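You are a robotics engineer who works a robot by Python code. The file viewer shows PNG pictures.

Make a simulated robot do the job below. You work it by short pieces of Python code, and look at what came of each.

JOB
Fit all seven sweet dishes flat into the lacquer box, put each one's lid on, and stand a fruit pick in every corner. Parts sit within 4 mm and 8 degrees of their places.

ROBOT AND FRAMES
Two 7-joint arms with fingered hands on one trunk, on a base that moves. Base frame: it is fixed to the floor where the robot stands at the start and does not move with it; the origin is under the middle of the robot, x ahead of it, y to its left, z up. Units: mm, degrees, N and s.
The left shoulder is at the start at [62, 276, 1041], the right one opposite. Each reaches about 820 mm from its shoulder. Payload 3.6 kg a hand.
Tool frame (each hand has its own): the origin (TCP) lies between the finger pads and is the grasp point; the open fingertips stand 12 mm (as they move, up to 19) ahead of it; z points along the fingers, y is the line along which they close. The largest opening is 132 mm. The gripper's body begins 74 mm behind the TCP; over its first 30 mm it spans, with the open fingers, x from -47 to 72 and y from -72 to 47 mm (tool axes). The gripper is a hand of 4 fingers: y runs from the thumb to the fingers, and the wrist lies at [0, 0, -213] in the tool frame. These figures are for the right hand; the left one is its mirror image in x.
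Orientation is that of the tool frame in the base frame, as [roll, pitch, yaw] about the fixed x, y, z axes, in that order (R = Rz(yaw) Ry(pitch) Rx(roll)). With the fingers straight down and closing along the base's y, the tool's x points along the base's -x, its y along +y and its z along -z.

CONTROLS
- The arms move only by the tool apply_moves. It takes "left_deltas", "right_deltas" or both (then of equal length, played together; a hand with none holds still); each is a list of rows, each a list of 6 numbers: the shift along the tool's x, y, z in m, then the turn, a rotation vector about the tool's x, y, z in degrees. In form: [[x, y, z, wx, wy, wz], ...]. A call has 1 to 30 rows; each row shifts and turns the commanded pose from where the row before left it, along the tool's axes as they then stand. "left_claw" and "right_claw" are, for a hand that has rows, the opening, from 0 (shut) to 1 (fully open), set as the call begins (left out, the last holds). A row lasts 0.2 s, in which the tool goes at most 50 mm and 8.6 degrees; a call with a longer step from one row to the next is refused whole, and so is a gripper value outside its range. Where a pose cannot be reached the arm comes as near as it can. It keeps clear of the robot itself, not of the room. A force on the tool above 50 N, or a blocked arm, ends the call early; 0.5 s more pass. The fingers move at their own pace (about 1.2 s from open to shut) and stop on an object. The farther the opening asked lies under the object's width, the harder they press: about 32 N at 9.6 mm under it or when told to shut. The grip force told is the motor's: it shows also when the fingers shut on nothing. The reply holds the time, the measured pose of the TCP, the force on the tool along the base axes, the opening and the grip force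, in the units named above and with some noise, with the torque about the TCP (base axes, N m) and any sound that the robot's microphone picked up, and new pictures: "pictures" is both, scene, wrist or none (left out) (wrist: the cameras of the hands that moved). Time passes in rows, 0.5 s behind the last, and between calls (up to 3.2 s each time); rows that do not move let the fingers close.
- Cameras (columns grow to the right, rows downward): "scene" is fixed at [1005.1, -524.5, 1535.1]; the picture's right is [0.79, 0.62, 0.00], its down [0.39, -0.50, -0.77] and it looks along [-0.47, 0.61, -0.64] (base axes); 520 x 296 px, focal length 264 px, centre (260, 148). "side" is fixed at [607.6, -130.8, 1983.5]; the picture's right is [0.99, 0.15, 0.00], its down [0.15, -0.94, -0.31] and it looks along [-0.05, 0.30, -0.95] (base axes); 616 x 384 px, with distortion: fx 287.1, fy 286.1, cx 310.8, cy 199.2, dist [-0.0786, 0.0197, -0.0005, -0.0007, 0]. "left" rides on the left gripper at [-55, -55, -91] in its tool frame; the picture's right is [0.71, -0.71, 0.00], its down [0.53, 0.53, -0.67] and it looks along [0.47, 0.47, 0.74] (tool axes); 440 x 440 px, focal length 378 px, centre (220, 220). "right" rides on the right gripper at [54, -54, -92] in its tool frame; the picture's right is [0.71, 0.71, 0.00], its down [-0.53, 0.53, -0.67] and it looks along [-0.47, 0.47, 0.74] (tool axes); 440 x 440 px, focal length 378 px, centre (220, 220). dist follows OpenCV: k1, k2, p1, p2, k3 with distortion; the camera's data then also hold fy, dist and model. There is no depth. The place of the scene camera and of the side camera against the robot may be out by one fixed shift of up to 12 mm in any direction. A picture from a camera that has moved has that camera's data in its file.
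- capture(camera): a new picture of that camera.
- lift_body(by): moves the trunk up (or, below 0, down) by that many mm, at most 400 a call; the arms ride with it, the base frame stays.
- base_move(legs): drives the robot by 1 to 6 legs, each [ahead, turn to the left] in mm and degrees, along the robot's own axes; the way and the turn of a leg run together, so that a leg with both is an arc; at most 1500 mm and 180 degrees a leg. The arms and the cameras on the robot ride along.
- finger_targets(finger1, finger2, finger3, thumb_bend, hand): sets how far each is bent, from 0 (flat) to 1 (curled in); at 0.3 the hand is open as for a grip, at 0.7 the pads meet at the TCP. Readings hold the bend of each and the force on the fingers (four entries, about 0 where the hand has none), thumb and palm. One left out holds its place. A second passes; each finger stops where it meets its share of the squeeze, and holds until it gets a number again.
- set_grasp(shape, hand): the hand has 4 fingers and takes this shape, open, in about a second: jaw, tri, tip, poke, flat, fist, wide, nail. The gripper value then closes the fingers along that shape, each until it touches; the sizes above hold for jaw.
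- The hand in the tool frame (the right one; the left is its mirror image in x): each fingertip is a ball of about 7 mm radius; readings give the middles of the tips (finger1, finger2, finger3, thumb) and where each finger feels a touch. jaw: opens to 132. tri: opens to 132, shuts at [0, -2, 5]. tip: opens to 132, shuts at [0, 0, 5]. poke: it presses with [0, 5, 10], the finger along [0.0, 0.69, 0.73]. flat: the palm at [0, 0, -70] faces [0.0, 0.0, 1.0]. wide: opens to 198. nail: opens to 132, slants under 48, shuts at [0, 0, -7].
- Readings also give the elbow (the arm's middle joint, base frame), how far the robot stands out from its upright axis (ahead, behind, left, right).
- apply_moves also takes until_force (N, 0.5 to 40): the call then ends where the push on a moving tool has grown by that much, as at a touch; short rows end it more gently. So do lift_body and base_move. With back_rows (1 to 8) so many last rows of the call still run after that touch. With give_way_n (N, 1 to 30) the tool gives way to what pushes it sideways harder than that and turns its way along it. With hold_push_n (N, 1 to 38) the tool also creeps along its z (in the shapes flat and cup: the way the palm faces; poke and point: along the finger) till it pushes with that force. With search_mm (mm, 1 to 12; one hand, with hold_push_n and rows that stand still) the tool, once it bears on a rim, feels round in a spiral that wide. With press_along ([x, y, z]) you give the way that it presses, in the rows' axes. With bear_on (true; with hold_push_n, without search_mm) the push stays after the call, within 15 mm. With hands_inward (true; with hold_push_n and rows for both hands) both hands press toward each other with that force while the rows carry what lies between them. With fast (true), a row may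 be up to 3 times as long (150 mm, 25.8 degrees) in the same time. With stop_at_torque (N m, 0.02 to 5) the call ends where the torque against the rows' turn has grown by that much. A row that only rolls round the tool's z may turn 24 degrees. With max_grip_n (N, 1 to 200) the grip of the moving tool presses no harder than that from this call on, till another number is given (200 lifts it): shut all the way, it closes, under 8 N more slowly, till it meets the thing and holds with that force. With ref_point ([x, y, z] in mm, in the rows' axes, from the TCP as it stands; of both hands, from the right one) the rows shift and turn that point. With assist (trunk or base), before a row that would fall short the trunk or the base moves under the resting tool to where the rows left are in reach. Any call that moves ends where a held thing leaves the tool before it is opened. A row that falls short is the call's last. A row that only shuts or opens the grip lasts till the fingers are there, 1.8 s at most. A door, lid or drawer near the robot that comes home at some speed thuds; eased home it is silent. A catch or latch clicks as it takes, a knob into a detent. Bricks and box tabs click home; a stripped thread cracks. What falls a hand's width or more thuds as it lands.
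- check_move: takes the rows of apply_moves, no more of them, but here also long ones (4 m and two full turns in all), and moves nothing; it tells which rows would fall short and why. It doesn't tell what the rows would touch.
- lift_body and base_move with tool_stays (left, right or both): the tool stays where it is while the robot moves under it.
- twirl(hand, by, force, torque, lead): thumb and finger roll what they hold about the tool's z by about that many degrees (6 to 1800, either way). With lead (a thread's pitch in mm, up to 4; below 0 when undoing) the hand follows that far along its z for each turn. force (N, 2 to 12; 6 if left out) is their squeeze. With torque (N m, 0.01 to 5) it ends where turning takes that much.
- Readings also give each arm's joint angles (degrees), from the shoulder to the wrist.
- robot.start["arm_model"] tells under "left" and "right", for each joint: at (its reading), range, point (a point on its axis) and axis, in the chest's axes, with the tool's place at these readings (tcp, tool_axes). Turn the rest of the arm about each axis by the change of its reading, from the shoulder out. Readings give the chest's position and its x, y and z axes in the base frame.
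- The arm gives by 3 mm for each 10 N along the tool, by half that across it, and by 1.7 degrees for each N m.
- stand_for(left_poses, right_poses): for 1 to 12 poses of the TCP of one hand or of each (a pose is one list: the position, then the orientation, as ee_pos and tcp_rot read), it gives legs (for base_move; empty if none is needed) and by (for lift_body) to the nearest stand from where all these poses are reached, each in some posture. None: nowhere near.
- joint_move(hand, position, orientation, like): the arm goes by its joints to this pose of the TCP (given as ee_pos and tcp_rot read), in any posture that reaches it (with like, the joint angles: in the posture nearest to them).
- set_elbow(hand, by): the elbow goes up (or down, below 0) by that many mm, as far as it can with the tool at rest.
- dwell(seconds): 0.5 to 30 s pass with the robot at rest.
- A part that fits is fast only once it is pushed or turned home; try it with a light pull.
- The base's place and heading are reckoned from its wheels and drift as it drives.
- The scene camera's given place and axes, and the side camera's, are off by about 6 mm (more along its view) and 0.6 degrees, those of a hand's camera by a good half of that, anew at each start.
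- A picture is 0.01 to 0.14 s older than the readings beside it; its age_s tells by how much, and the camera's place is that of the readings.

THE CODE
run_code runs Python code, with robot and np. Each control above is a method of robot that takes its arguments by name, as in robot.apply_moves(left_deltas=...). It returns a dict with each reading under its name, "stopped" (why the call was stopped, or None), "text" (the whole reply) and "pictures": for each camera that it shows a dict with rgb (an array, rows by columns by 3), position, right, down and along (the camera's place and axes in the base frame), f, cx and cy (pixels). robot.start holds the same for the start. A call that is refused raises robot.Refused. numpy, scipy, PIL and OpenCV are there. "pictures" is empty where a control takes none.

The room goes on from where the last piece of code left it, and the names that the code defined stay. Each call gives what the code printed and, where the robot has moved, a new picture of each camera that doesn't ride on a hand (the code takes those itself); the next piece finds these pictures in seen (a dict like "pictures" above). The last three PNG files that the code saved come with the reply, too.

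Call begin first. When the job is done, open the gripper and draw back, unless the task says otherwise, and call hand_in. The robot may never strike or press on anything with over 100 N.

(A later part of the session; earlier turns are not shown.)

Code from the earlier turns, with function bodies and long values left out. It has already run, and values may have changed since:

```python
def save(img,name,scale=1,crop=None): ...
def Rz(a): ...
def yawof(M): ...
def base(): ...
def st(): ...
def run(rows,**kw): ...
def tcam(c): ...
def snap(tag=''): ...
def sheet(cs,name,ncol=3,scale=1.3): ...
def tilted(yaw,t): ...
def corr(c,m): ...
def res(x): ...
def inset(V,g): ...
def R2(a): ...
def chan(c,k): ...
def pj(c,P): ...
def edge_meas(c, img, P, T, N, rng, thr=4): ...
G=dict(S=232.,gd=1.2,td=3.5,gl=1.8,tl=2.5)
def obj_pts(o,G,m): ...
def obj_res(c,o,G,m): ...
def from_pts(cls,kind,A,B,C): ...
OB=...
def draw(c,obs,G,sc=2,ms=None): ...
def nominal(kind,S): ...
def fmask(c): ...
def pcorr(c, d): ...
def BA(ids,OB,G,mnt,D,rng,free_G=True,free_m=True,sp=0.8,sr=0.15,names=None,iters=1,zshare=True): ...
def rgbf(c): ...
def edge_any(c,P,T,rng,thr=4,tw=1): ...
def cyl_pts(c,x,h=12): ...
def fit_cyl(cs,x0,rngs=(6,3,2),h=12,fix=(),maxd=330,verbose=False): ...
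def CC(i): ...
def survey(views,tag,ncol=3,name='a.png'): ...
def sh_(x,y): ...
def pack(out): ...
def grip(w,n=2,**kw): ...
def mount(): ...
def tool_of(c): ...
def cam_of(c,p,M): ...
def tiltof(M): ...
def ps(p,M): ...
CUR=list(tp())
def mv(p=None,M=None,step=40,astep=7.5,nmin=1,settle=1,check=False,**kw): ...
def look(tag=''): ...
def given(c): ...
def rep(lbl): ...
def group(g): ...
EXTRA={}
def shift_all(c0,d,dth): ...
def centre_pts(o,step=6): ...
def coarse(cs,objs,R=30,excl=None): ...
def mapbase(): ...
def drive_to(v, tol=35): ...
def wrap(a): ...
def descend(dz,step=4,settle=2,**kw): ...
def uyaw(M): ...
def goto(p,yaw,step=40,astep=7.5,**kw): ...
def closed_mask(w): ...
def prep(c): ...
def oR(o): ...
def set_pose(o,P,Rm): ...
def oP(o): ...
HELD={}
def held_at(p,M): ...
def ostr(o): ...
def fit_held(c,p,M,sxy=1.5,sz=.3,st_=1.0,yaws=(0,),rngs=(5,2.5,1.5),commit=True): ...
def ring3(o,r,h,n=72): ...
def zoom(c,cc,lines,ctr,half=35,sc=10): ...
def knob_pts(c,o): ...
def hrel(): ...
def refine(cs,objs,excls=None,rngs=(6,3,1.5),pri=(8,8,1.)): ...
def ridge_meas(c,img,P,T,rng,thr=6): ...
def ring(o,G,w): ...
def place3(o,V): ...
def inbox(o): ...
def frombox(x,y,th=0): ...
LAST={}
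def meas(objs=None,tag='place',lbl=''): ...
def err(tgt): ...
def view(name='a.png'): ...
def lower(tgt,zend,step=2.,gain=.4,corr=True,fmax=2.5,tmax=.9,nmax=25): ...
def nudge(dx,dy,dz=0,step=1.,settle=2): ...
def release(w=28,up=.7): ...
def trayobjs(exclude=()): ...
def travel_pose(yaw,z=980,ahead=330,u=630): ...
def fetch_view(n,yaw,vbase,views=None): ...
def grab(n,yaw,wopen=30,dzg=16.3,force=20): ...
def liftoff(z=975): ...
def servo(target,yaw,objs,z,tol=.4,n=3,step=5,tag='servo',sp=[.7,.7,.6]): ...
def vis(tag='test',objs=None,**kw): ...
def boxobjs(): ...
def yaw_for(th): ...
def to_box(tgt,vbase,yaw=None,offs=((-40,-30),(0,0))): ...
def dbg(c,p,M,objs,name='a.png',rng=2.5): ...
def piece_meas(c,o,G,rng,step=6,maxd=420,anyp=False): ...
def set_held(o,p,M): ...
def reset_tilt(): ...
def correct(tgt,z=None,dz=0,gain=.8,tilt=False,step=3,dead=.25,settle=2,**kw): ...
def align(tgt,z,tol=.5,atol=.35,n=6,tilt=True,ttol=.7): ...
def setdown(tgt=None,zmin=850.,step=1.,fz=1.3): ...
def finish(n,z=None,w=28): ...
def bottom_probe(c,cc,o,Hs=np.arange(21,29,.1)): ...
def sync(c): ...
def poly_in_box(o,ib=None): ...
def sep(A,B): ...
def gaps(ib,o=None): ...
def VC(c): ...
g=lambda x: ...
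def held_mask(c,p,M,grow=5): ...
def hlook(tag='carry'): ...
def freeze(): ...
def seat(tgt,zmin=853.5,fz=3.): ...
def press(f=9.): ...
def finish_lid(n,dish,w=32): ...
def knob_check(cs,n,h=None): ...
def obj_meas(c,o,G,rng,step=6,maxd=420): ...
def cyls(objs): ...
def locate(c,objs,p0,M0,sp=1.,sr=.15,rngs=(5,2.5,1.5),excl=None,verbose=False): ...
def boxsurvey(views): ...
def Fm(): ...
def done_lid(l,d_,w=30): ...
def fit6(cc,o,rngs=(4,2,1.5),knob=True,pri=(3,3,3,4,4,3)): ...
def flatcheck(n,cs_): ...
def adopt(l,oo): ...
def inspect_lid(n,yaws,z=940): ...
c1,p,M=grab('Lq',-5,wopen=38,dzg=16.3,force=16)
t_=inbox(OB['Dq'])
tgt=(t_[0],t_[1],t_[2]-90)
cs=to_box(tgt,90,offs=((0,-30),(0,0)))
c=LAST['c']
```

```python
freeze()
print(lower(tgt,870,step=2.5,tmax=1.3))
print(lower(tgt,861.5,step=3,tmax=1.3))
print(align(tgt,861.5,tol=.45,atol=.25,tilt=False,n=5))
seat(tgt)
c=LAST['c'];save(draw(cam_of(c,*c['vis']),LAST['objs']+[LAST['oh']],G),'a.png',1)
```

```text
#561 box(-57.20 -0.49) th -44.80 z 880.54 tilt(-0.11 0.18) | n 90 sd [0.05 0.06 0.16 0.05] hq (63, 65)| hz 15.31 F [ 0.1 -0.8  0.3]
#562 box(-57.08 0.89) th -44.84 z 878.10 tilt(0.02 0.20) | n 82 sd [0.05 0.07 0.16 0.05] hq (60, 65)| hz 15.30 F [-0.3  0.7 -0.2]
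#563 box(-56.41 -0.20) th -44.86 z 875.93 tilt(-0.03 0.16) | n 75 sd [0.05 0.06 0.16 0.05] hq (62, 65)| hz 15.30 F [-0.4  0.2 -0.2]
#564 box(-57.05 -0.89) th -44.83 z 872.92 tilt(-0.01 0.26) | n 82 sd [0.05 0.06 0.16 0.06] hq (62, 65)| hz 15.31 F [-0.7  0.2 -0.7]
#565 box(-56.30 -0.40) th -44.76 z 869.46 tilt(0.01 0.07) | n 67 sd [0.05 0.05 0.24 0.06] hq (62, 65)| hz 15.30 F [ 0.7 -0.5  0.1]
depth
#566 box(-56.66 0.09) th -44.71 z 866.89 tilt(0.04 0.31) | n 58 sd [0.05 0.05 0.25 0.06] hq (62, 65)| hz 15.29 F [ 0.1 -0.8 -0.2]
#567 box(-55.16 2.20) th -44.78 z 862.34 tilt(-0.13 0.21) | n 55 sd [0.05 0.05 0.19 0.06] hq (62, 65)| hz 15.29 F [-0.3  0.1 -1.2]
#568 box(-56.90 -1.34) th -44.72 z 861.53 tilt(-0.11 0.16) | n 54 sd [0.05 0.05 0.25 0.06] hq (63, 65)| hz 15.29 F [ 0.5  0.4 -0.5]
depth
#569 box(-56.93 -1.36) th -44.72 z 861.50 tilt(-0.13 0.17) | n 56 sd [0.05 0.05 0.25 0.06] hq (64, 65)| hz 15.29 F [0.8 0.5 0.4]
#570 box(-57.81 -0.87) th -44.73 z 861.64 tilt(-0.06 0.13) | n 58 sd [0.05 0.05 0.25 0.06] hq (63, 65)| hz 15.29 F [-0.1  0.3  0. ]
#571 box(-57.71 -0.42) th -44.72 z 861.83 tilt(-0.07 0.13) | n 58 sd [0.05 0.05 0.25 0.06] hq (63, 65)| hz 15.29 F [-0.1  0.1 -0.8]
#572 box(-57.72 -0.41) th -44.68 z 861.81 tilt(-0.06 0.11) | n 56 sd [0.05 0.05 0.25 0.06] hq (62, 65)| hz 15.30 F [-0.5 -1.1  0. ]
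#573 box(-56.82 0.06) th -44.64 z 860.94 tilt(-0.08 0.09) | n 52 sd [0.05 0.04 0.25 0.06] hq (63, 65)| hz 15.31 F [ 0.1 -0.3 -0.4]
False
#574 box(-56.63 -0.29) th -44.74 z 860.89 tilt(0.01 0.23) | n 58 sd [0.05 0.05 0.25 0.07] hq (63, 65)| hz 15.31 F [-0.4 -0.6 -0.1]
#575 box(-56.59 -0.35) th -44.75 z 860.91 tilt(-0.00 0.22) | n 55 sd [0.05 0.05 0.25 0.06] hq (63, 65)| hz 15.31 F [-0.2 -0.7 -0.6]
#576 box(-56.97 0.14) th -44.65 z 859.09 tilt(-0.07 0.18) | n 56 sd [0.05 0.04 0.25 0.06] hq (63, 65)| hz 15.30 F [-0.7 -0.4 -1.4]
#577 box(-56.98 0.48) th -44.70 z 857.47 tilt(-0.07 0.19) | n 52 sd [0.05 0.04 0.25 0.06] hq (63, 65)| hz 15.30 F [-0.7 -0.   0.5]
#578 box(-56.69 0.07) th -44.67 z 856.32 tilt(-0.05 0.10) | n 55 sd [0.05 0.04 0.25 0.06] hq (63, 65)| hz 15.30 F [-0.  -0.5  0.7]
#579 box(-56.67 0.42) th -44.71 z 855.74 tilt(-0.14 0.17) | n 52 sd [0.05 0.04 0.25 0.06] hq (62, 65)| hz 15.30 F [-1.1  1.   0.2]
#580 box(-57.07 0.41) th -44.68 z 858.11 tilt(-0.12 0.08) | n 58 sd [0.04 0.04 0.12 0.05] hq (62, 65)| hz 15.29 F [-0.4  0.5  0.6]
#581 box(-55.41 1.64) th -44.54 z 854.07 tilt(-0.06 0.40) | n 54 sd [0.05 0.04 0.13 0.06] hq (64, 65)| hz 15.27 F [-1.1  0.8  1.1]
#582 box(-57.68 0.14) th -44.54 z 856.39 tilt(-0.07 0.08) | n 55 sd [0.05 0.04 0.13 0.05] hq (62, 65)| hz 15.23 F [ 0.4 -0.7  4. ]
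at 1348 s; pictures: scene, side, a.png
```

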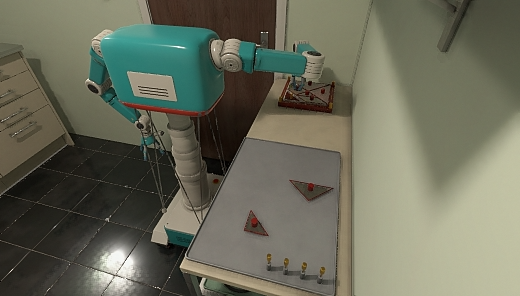

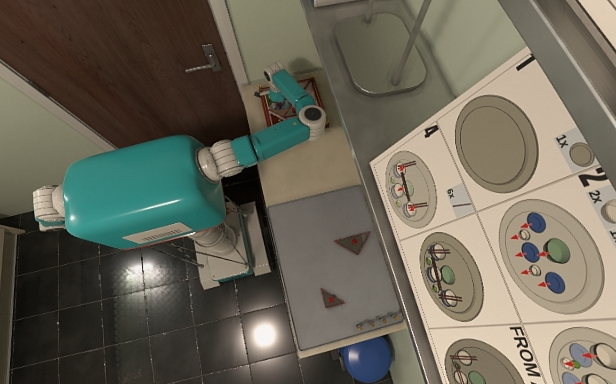

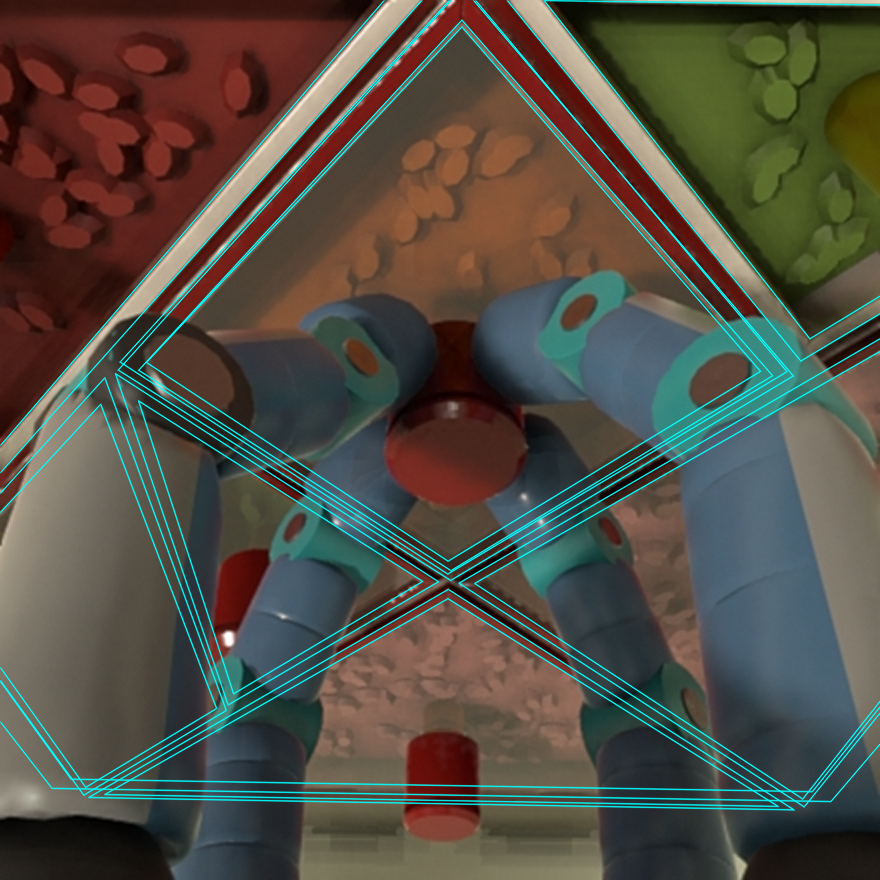

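```python
press()
done_lid('Lq','Dq',30)
cs,oo=inspect_lid('Lq',(-50,40,130))
flatcheck('Ls2',cs);
```

```text
OFF [642.93 401.97 871.4 ] yaw -50.20 tilt [-0.09 -0.2 ] wanted [643.11 400.11 866.26] yaw -50.03 tilt [-0.1  -0.16]
pressed #583 box(-57.84 -0.32) th -44.69 z 855.88 tilt(0.13 0.18) | n 52 sd [0.04 0.04 0.12 0.05] hq (51, 63)| hz 15.25 F [-1.9 -0.2  9.6]
eased #584 box(-56.66 0.53) th -44.62 z 856.27 tilt(0.02 0.09) | n 57 sd [0.04 0.04 0.12 0.05] hq (61, 65)| hz 15.26 F [-1.3  0.1  2.3]
released 30.4 [0.1, 0.1, 0.1, 0.0, 0.0, 0.1] [-0.3  0.1  0.4]
[-56.66106088   0.53184613 -44.61660125] [-56.63344262  -0.12457823  45.09719041]
OFF [635.4  402.93 935.1 ] yaw -50.10 tilt [0.15 0.13] wanted [634.41 401.9  940.  ] yaw -50.00 tilt [0. 0.]
refine [ 0.99  0.65 -0.13] sd [0.32 0.32 0.05] pts [(306, 312), (296, 299), (243, 249)] max corr [0.36 0.29 1.62 0.05 0.11 0.06]
Lq (643.36 401.96 856.62) th -50.55 tilt(-0.28 0.35) d [-0.01  0.11  0.42 -0.29  0.34  0.3 ] sd [0.06 0.06 0.14 0.51 0.55 0.07] (225, 228) corner z [856.93 856.93 856.31 856.31]
Ls2 (694.59 357.51 856.74) th -140.95 tilt(0.57 0.33) d [-0.25  0.25  0.54  0.56  0.31  0.32] sd [0.8  0.82 0.25 2.89 2.72 1.66] (66, 67) corner z [857.09 856.94 856.2 ]
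at 1368 s; pictures: scene, side, a.png
```

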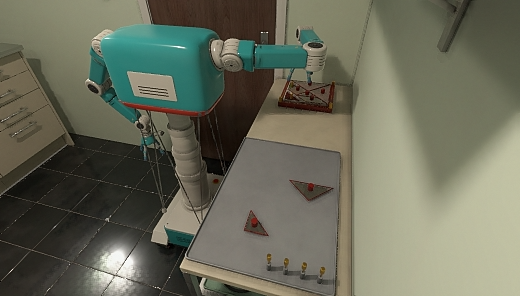

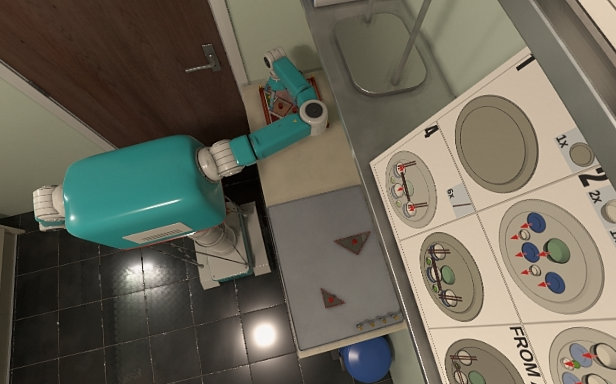

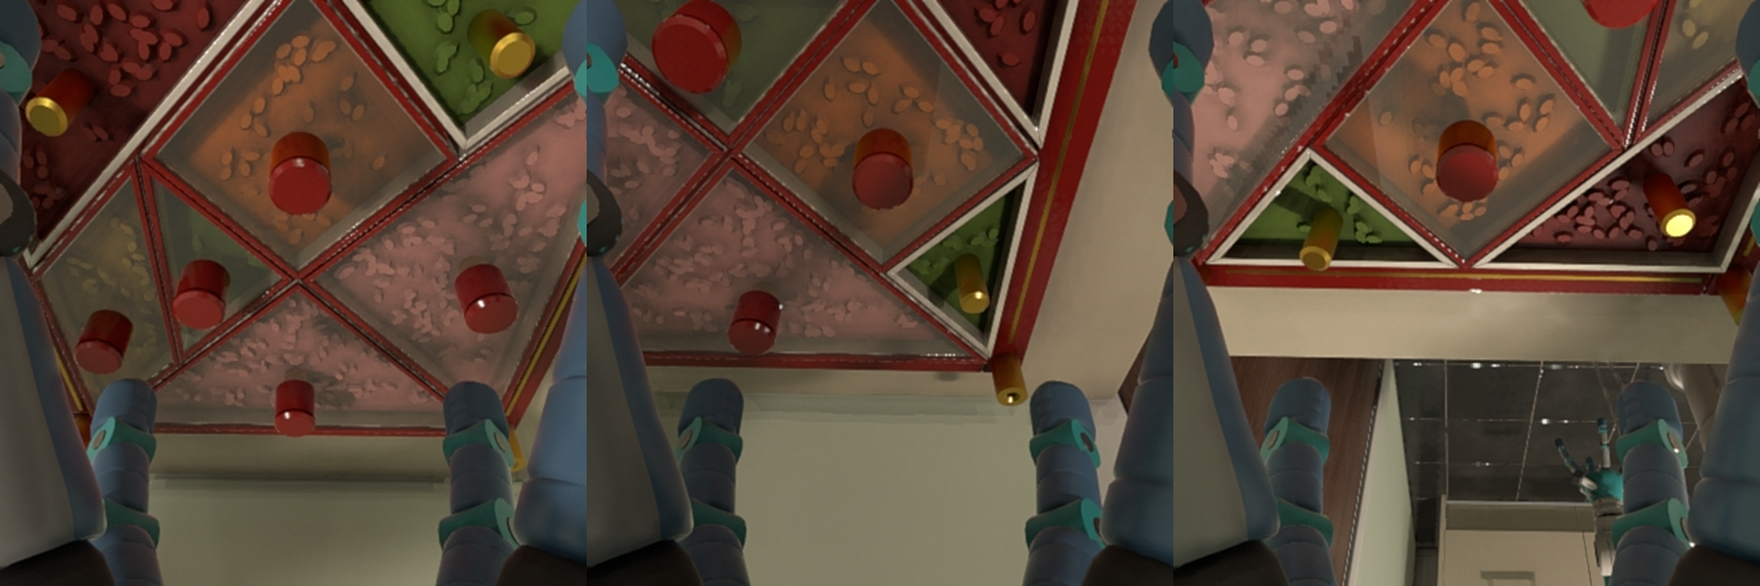

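```python
adopt('Lq',oo)
mv([CUR[0][0],CUR[0][1],985],step=25)
cs=fetch_view('Ls1',-5,-760,views=(60,0));sync(cs[-1])
print(ostr(OB['Ls1']),base(),mapbase())
sheet([draw(VC(c),trayobjs(),G) for c in cs],'a.png',2,.8)
```

```text
base [  32.3 -763.3   85.8] map [  71.3 -775.7   90.8]
coarse [1.  2.5] 0 score 2179 next 869
refine [-0.27  0.13 -0.18] sd [0.41 0.4  0.07] pts [(83, 83), (94, 103)] max corr [0.45 0.81 0.59 0.05 0.02 0.01]
(554.24 -448.13 830.14) th -5.91 tilt(0.00 0.00) [  32.34240519 -763.23768829   85.8       ] [  71.92521204 -779.77628228   90.99965733]
at 1385 s; pictures: scene, side, a.png
```

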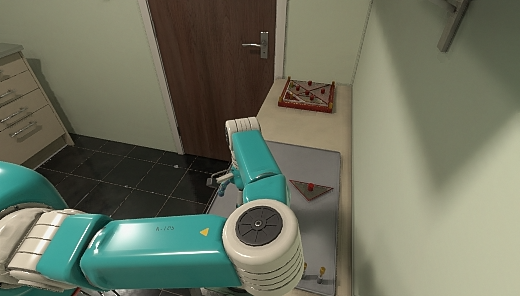

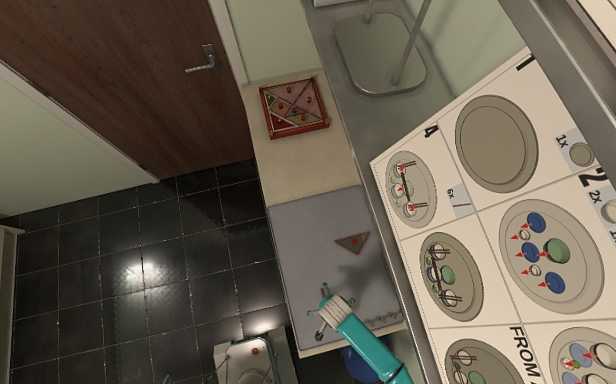

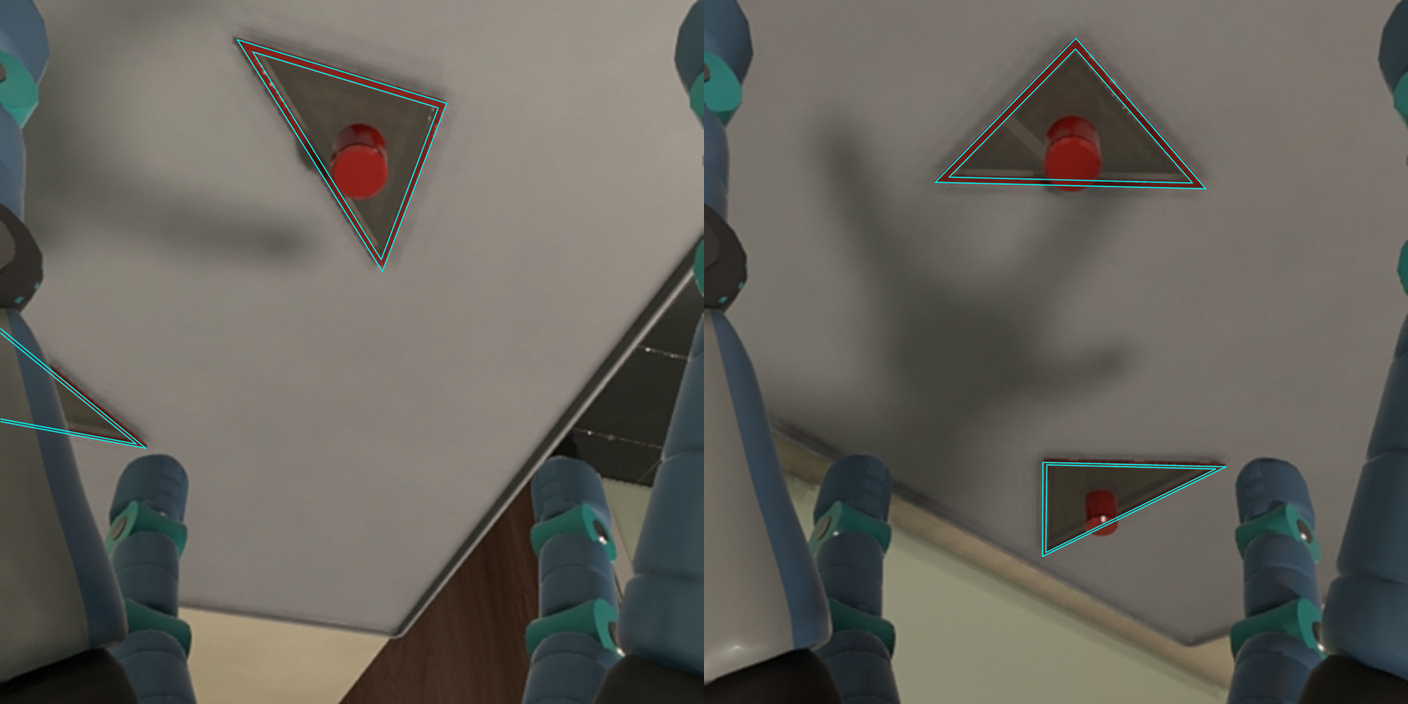

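```python
c1,p,M=grab('Ls1',-6,wopen=38,dzg=16.3,force=16)
c=liftoff();sync(c)
sheet([draw(cam_of(c1,p,M),[held_at(p,M)],G),draw(cam_of(c,*given(c)),[held_at(*given(c))],G)],'a.png',2,.8)
```

```text
servo 590 [ 551.67 -448.02  875.39] yaw -6.35 tilt [0.12 0.24] err [ 2.57 -0.11 -0.95] n 67 [0.1  0.09 0.29]
  servo 591 [ 554.33 -447.56  874.86] yaw -6.31 tilt [0.1  0.25] err [-0.09 -0.57 -0.42] n 64 [0.1  0.09 0.34]
  servo 592 [ 554.61 -448.83  848.67] yaw -6.32 tilt [0.15 0.17] err [-0.46  1.71 -2.23] n 39 [0.11 0.11 0.22]
  servo 593 [ 554.57 -446.55  847.2 ] yaw -6.31 tilt [0.15 0.17] err [-0.42 -0.57 -0.76] n 38 [0.11 0.11 0.22]
t 1393.9 p [ 555.1 -446.4  847.6] yaw -6.3 tilt [0.1 0.3] F [0.7 0.3 0.9] w 38.5 g 0.1 q [ 15  85 -27 108  81 -78  27] elb [ 627. -721. 1125.] stop None
grip 14.9 [14.9, 15.4, 14.8, 0.1, 16.1, 0.0] [[14.0, 0.3, 4.8], [0.1, 14.1, 5.2], [-13.8, -0.6, 5.0], [-0.3, -12.9, 5.3]]
(555.07 -448.76 830.11) th -5.56 tilt(0.06 -0.25) (np.int64(28), 30, np.float64(0.09)) (0.80 -2.18 -17.09) th 0.74 tilt(-0.04 -0.43)
lifted (0.86 -2.18 -17.16) th 0.49 tilt(-0.23 -0.47) (np.int64(25), 27, np.float64(0.08)) [ 0.3 -0.8  0. ]
up (0.83 -2.25 -17.12) th 0.64 tilt(-0.13 -0.49) (np.int64(26), 28, np.float64(0.06)) [ 0.5  0.7 -0.3]
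at 1401 s; pictures: scene, side, a.png
```

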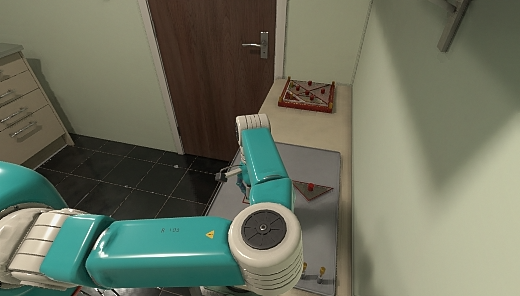

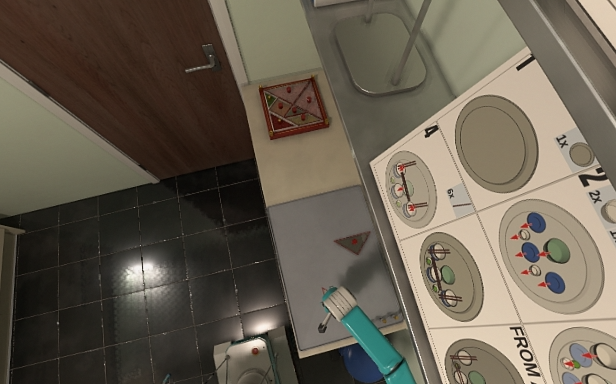

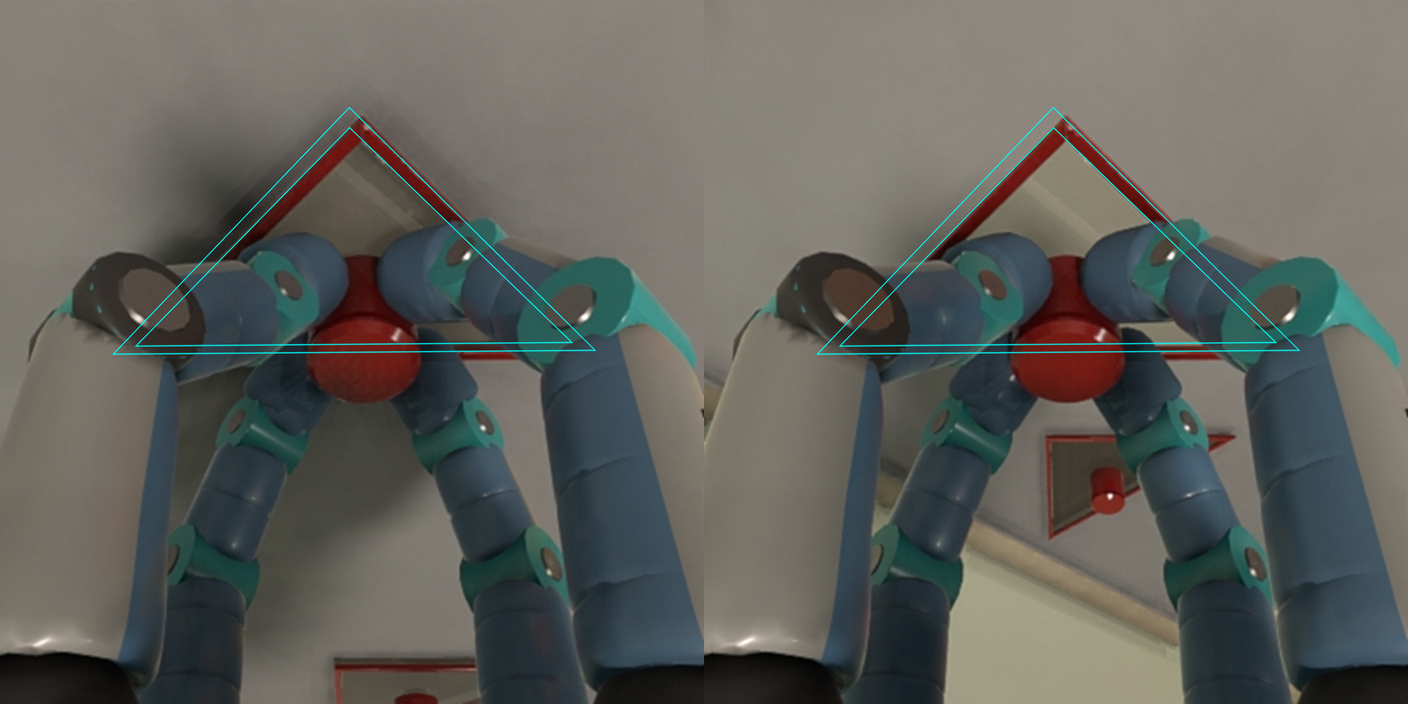

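```python
def reinit(c,t=(.3,.5,-15.8)):
    p,M=given(c);oh=held_at(p,M);P=p+Rz(yawof(M))@np.array(t);oh.update(x=P[0],y=P[1],z=P[2],tx=.01,ty=.01);set_held(oh,p,M)
    for k in range(2): oh,q,sd=fit_held(c,p,M,sz=.6,st_=1.,rngs=(5,2.5,1.5));print(hrel(),q,sd.round(2))
    HELD['n']=q[0]
    return draw(cam_of(c,p,M),[held_at(p,M)],G)
save(reinit(c),'a.png',1.3)
```

```text
(0.24 0.17 -15.40) th 0.54 tilt(-0.69 -0.15) (np.int64(31), 38, np.float64(0.13)) [0.16 0.12 0.34 0.5  0.86 0.49]
(0.18 0.07 -15.19) th 0.47 tilt(-0.91 -0.23) (np.int64(36), 38, np.float64(0.11)) [0.14 0.12 0.29 0.49 0.85 0.48]
at 1401 s; pictures: a.png
```

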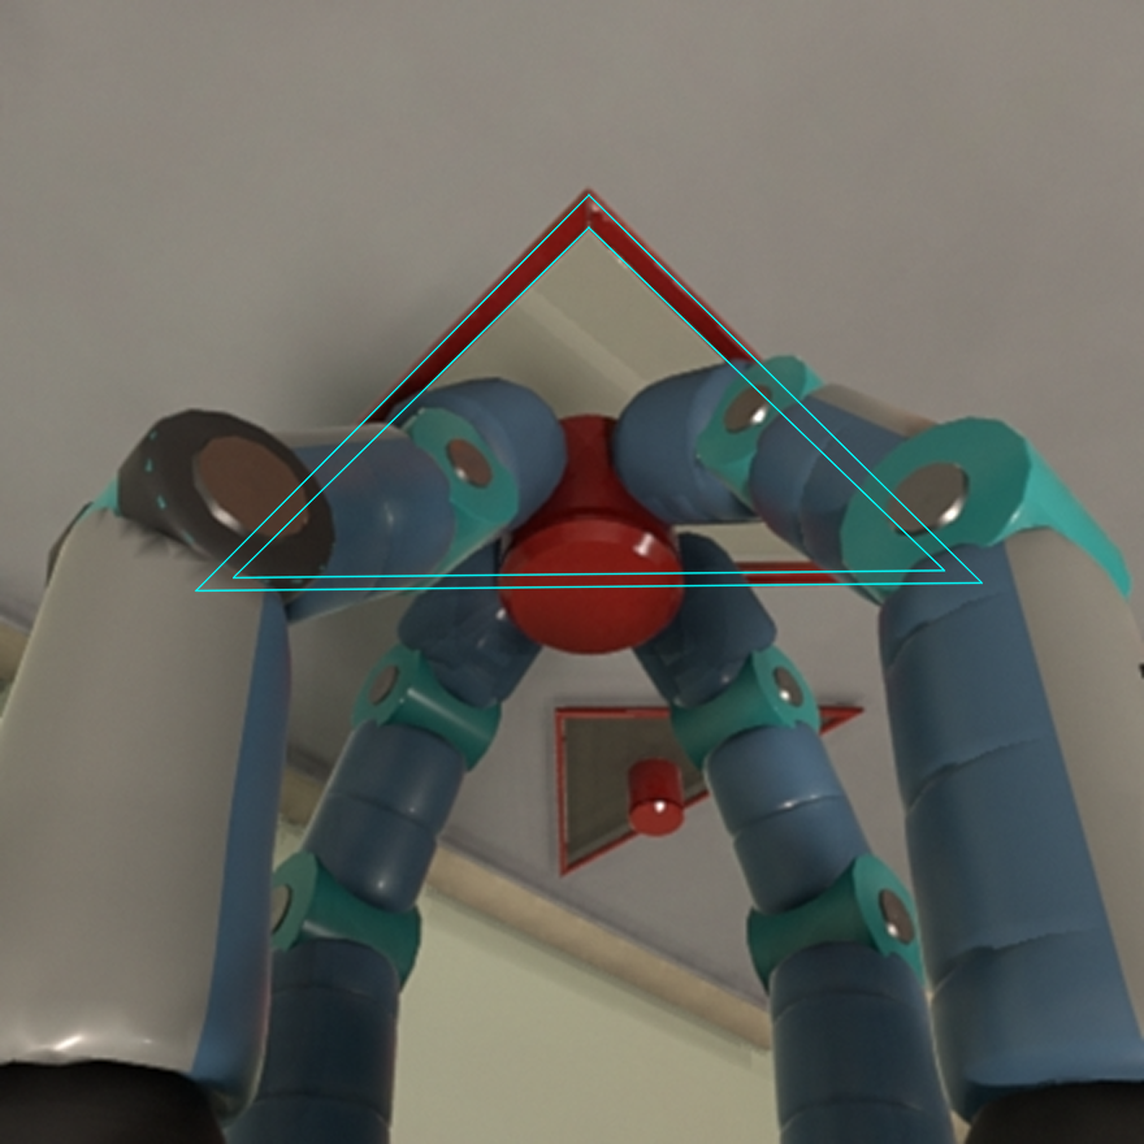

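```python
tgt=tuple(inbox(OB['Ds2']));print(tgt,yaw_for(tgt[2]))
cs=to_box(tgt,140,offs=((0,-40),(0,0)));sync(cs[-1])
meas()
print(align(tgt,895,tol=1.2,atol=.6,ttol=.9))
print(align(tgt,883,tol=.6,atol=.35,ttol=.8))
c=LAST['c'];save(draw(cam_of(c,*c['vis']),LAST['objs']+[LAST['oh']],G),'a.png',1)
```

```text
(np.float64(-96.74128445664617), np.float64(58.42779272936315), np.float64(135.0945704601388)) 128.51010673908866
turned (0.16 0.08 -14.99) th 0.32 tilt(-0.55 -0.31) (np.int64(34), 38, np.float64(0.08))
t 1408.5 p [ 628.8 -441.9  974. ] yaw 128.6 tilt [-0.2 -0.2] F [ 0.3  0.5 -0.3] w 15.3 g 15.9 q [  15   95  -13   96   95  -89 -123] elb [ 627. -729. 1193.] stop None
base [111.4 136.3  83.9] map [ 69.1 123.3  89.1]
(0.03 -0.06 -14.73) th 0.62 tilt(-0.50 -0.26) (np.int64(35), 38, np.float64(0.06))
coarse [-4.5 -4.5] -0.7 score 3638 next 1875
refine [-0.35  0.28  0.39] sd [0.41 0.4  0.07] pts [(110, 117), (129, 131)] max corr [0.05 0.63 0.35 0.02 0.03 0.01]
t 1419.2 p [612.2 466.8 944. ] yaw 128.4 tilt [-0.  -0.1] F [ 0.2 -0.6 -0.3] w 15.1 g 15.9 q [  28   84  -21  110   88  -95 -104] elb [ 703.  193. 1135.] stop None
#600 box(-93.78 62.44) th 135.45 z 930.02 tilt(0.44 -0.23) | n 153 sd [0.13 0.13 0.14 0.05] hq (36, 38)| hz 14.71 F [ 0.2 -0.6 -0.3]
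#601 box(-96.94 57.82) th 135.37 z 895.03 tilt(0.56 -0.40) | n 83 sd [0.09 0.08 0.12 0.06] hq (36, 39)| hz 14.75 F [ 0.9 -0.3  0.6]
True
#602 box(-95.27 58.27) th 135.27 z 882.92 tilt(0.02 -0.03) | n 60 sd [0.09 0.08 0.11 0.07] hq (35, 39)| hz 14.77 F [-0.3  0.1  0.1]
#603 box(-96.40 58.84) th 135.29 z 883.54 tilt(0.03 -0.02) | n 56 sd [0.09 0.08 0.12 0.07] hq (35, 39)| hz 14.78 F [-0.1  0.1 -0.6]
True
at 1424 s; pictures: scene, side, b.png, a.png
```

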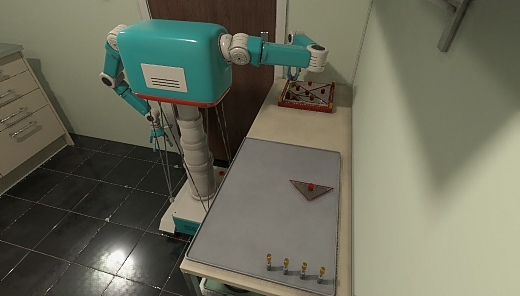

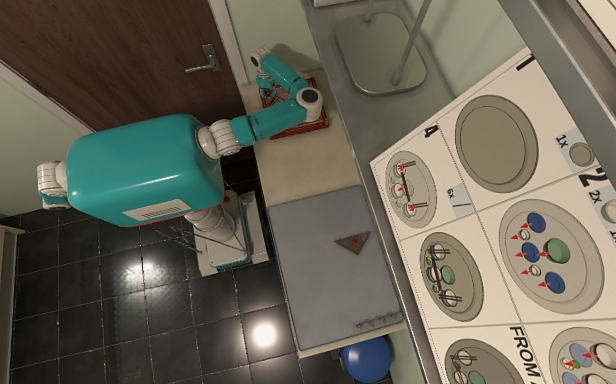

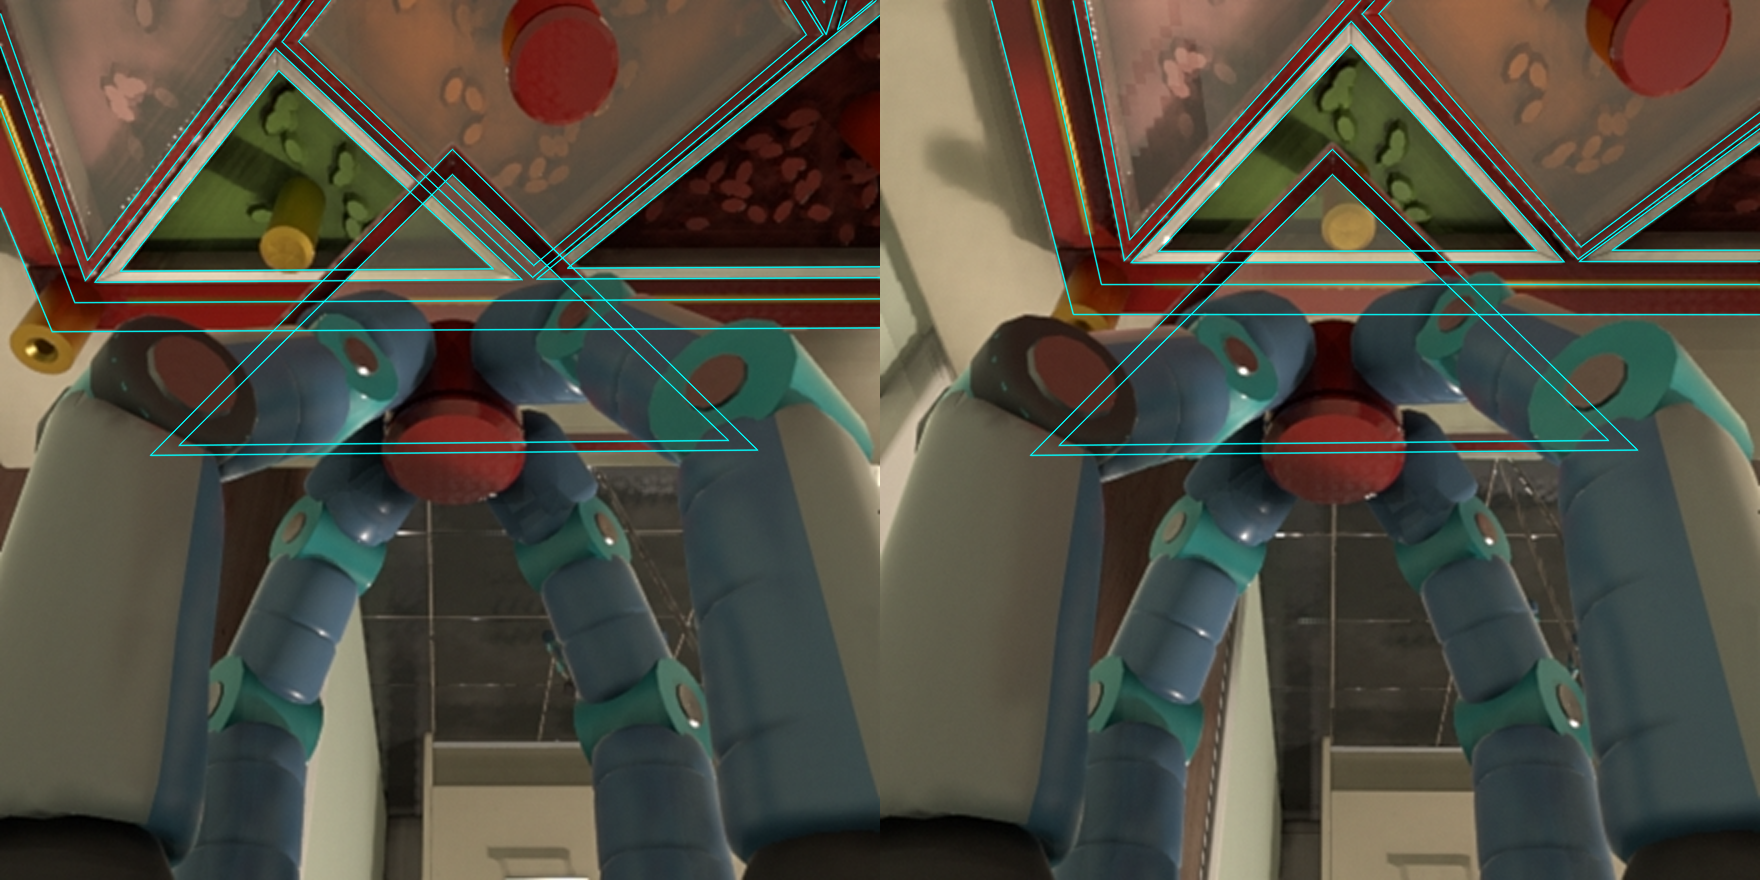

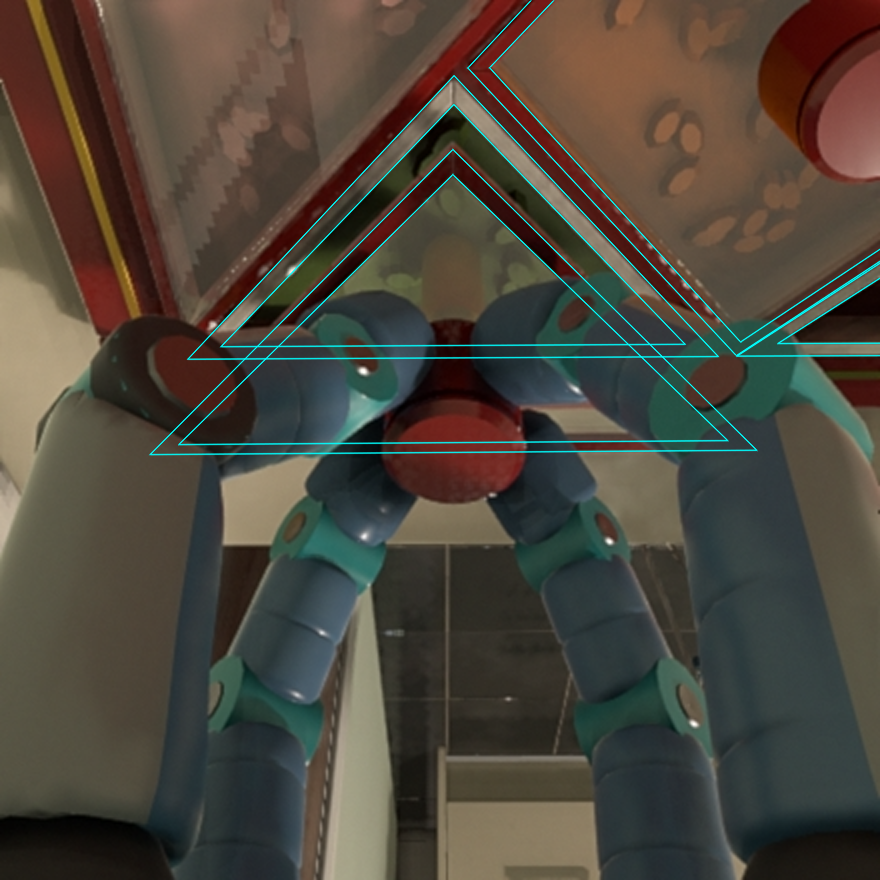

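```python
freeze()
print(lower(tgt,870,step=2.5,tmax=1.3))
print(lower(tgt,861.5,step=3,tmax=1.3))
print(align(tgt,861.5,tol=.45,atol=.3,tilt=False,n=5))
seat(tgt)
c=LAST['c'];save(draw(cam_of(c,*c['vis']),LAST['objs']+[LAST['oh']],G),'a.png',1)
```

```text
#604 box(-96.80 58.93) th 135.33 z 881.42 tilt(-0.11 -0.05) | n 54 sd [0.09 0.07 0.13 0.07] hq (30, 34)| hz 14.78 F [-0.1  0.1 -0.3]
#605 box(-97.36 58.51) th 135.29 z 879.81 tilt(-0.03 -0.03) | n 54 sd [0.09 0.08 0.13 0.07] hq (30, 34)| hz 14.78 F [ 0.6 -0.1 -0.3]
#606 box(-96.68 57.64) th 135.32 z 876.59 tilt(0.00 -0.03) | n 50 sd [0.08 0.07 0.12 0.07] hq (30, 34)| hz 14.78 F [-0.7 -0.4  0. ]
#607 box(-95.91 59.36) th 135.42 z 873.85 tilt(-0.05 -0.04) | n 39 sd [0.1  0.1  0.19 0.08] hq (30, 34)| hz 14.78 F [-0.2 -0.6 -0.2]
#608 box(-95.66 58.18) th 135.35 z 871.71 tilt(-0.12 -0.06) | n 26 sd [0.15 0.12 0.19 0.08] hq (31, 34)| hz 14.78 F [-0.5  0.4 -0.2]
#609 box(-96.71 58.58) th 135.34 z 869.49 tilt(-0.09 -0.07) | n 24 sd [0.15 0.12 0.2  0.09] hq (30, 34)| hz 14.78 F [ 0.7 -0.3 -0.7]
depth
#610 box(-97.10 58.63) th 135.34 z 866.50 tilt(-0.03 -0.06) | n 23 sd [0.13 0.1  0.18 0.09] hq (29, 34)| hz 14.78 F [ 0.6 -0.8  0. ]
#611 box(-97.93 58.98) th 135.29 z 862.59 tilt(-0.04 0.02) | n 26 sd [0.36 0.28 0.39 0.08] hq (31, 34)| hz 14.78 F [-1.   0.1 -0.1]
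#612 box(-96.73 58.32) th 135.27 z 861.79 tilt(-0.02 -0.01) | n 27 sd [0.17 0.13 0.2  0.08] hq (32, 34)| hz 14.78 F [-0.3 -0.2  0.9]
depth
True
#613 box(-96.94 58.90) th 135.35 z 860.89 tilt(-0.01 -0.07) | n 22 sd [0.36 0.28 0.38 0.07] hq (32, 34)| hz 14.78 F [-0.3 -0.2 -0.4]
#614 box(-96.78 58.51) th 135.36 z 860.00 tilt(-0.03 -0.04) | n 25 sd [0.36 0.28 0.38 0.07] hq (30, 34)| hz 14.80 F [ 0.1 -0.  -1. ]
#615 box(-96.83 58.51) th 135.37 z 859.98 tilt(-0.02 -0.05) | n 24 sd [0.36 0.29 0.38 0.07] hq (30, 34)| hz 14.79 F [0.2 0.2 1.2]
#616 box(-96.44 58.71) th 135.37 z 858.60 tilt(-0.10 0.01) | n 24 sd [0.36 0.28 0.38 0.07] hq (31, 34)| hz 14.79 F [ 0.8 -0.4  0. ]
#617 box(-97.49 59.00) th 135.13 z 857.65 tilt(-0.03 -0.07) | n 23 sd [0.36 0.29 0.38 0.07] hq (31, 33)| hz 14.79 F [0.  0.  0.3]
#618 box(-95.91 58.45) th 135.55 z 857.30 tilt(-0.01 -0.03) | n 20 sd [0.37 0.29 0.38 0.07] hq (32, 34)| hz 14.79 F [-0.7  0.3  0.5]
#619 box(-95.90 58.37) th 135.46 z 857.00 tilt(0.08 -0.05) | n 21 sd [0.37 0.29 0.38 0.08] hq (29, 34)| hz 14.75 F [-0.7 -0.1  2.3]
#620 box(-95.99 58.45) th 135.38 z 856.85 tilt(0.08 -0.07) | n 21 sd [0.37 0.29 0.38 0.07] hq (27, 33)| hz 14.74 F [-0.2  0.4  4.2]
at 1448 s; pictures: scene, side, a.png
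```

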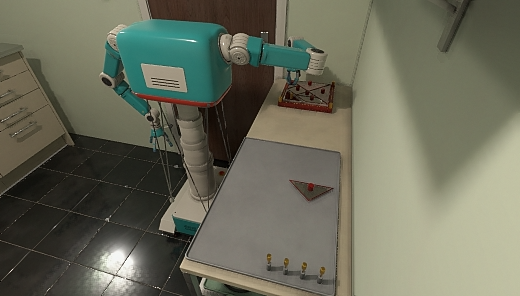

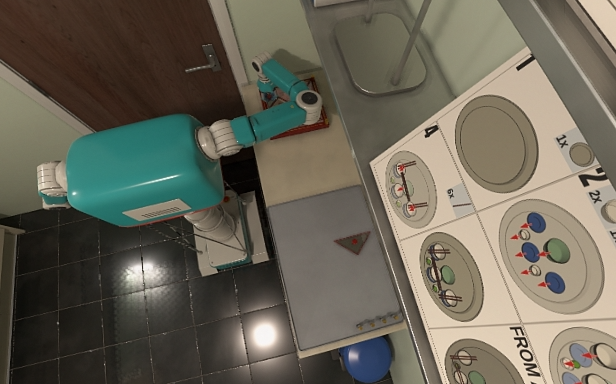

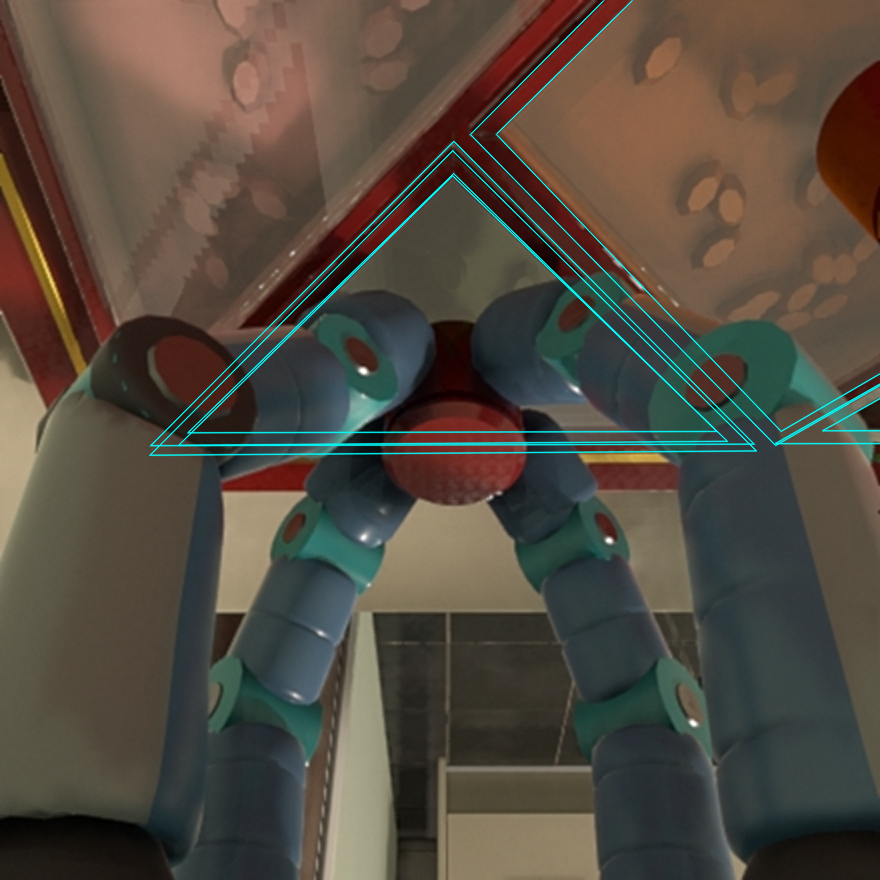

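```python
press()
done_lid('Ls1','Ds2',30)
cs,oo=inspect_lid('Ls1',(128,30,-50))
```

```text
OFF [610.06 463.93 871.3 ] yaw 128.40 tilt [-0.26  0.17] wanted [608.46 463.42 866.38] yaw 127.94 tilt [-0.45  0.24]
pressed #621 box(-97.44 59.10) th 135.52 z 855.39 tilt(0.23 -0.20) | n 22 sd [0.37 0.28 0.38 0.08] hq (18, 29)| hz 14.73 F [ 1.4  0.  11. ]
eased #622 box(-96.53 58.89) th 135.38 z 856.40 tilt(0.07 -0.07) | n 23 sd [0.37 0.29 0.39 0.07] hq (23, 34)| hz 14.73 F [ 0.5 -1.   5.7]
released 30.3 [0.0, 0.0, 0.7, 0.0, 1.2, 0.0] [ 0.1 -0.1  1.3]
OFF [609.87 467.28 980.6 ] yaw 128.20 tilt [-0.47  0.27] wanted [610.06 463.93 985.  ] yaw 128.40 tilt [-0.26  0.17]
[-96.52932955  58.88554471 135.3816259 ] [-96.74128446  58.42779273 135.09457046]
refine [ 1.04 -0.36  0.01] sd [0.33 0.35 0.05] pts [(150, 155), (179, 179), (380, 385)] max corr [0.83 0.25 0.93 0.05 0.05 0.07]
Ls1 (610.11 462.37 856.46) th 128.90 tilt(-0.10 -0.78) d [ 0.61  0.31  0.26 -0.11 -0.79  0.23] sd [0.06 0.07 0.11 0.3  0.61 0.09] (148, 173) corner z [856.97 856.19 856.23]
at 1471 s; pictures: scene, side, a.png
```

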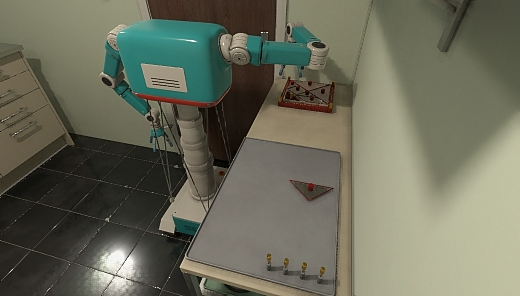

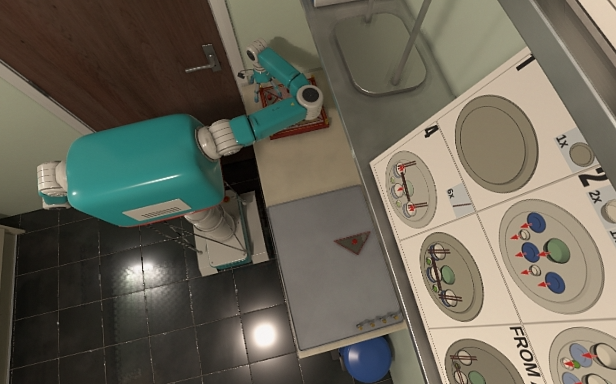

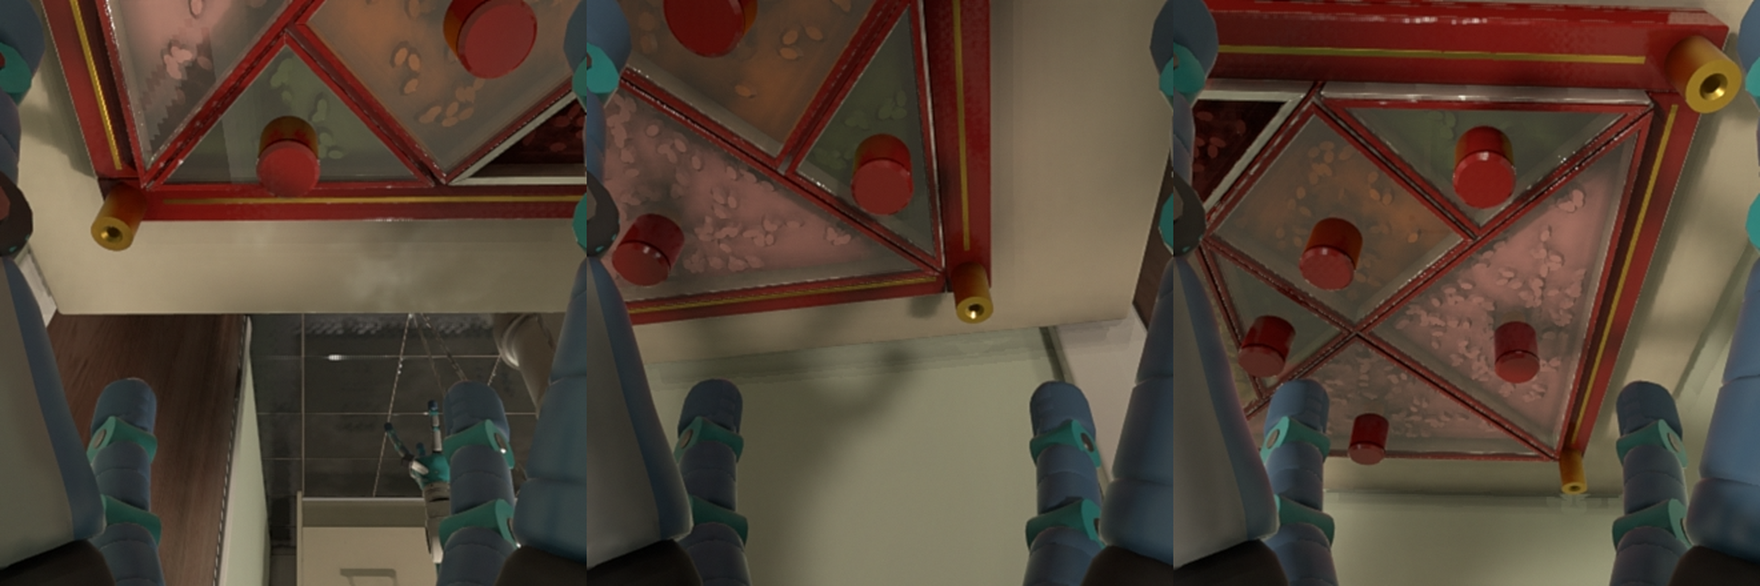

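```python
adopt('Ls1',oo)
mv([CUR[0][0],CUR[0][1],985],step=25)
cs=fetch_view('Lm',25,-590,views=(60,0));sync(cs[-1])
print(ostr(OB['Lm']),base(),mapbase())
sheet([draw(VC(c),trayobjs(),G) for c in cs],'a.png',2,.8)
```

```text
base [  39.7 -574.5   83.8] map [  71.1 -588.7   89.3]
coarse [ 5.5 -2. ] 0 score 2080 next 912
refine [ 0.15 -0.37 -0.11] sd [0.41 0.41 0.07] pts [(86, 86), (83, 83)] max corr [0.71 0.24 0.22 0.01 0.04 0.01]
(721.12 -284.18 830.13) th 38.68 tilt(0.00 0.00) [  38.68884557 -575.32285999   84.        ] [  65.03809114 -589.10888102   89.61841022]
at 1484 s; pictures: scene, side, a.png
```

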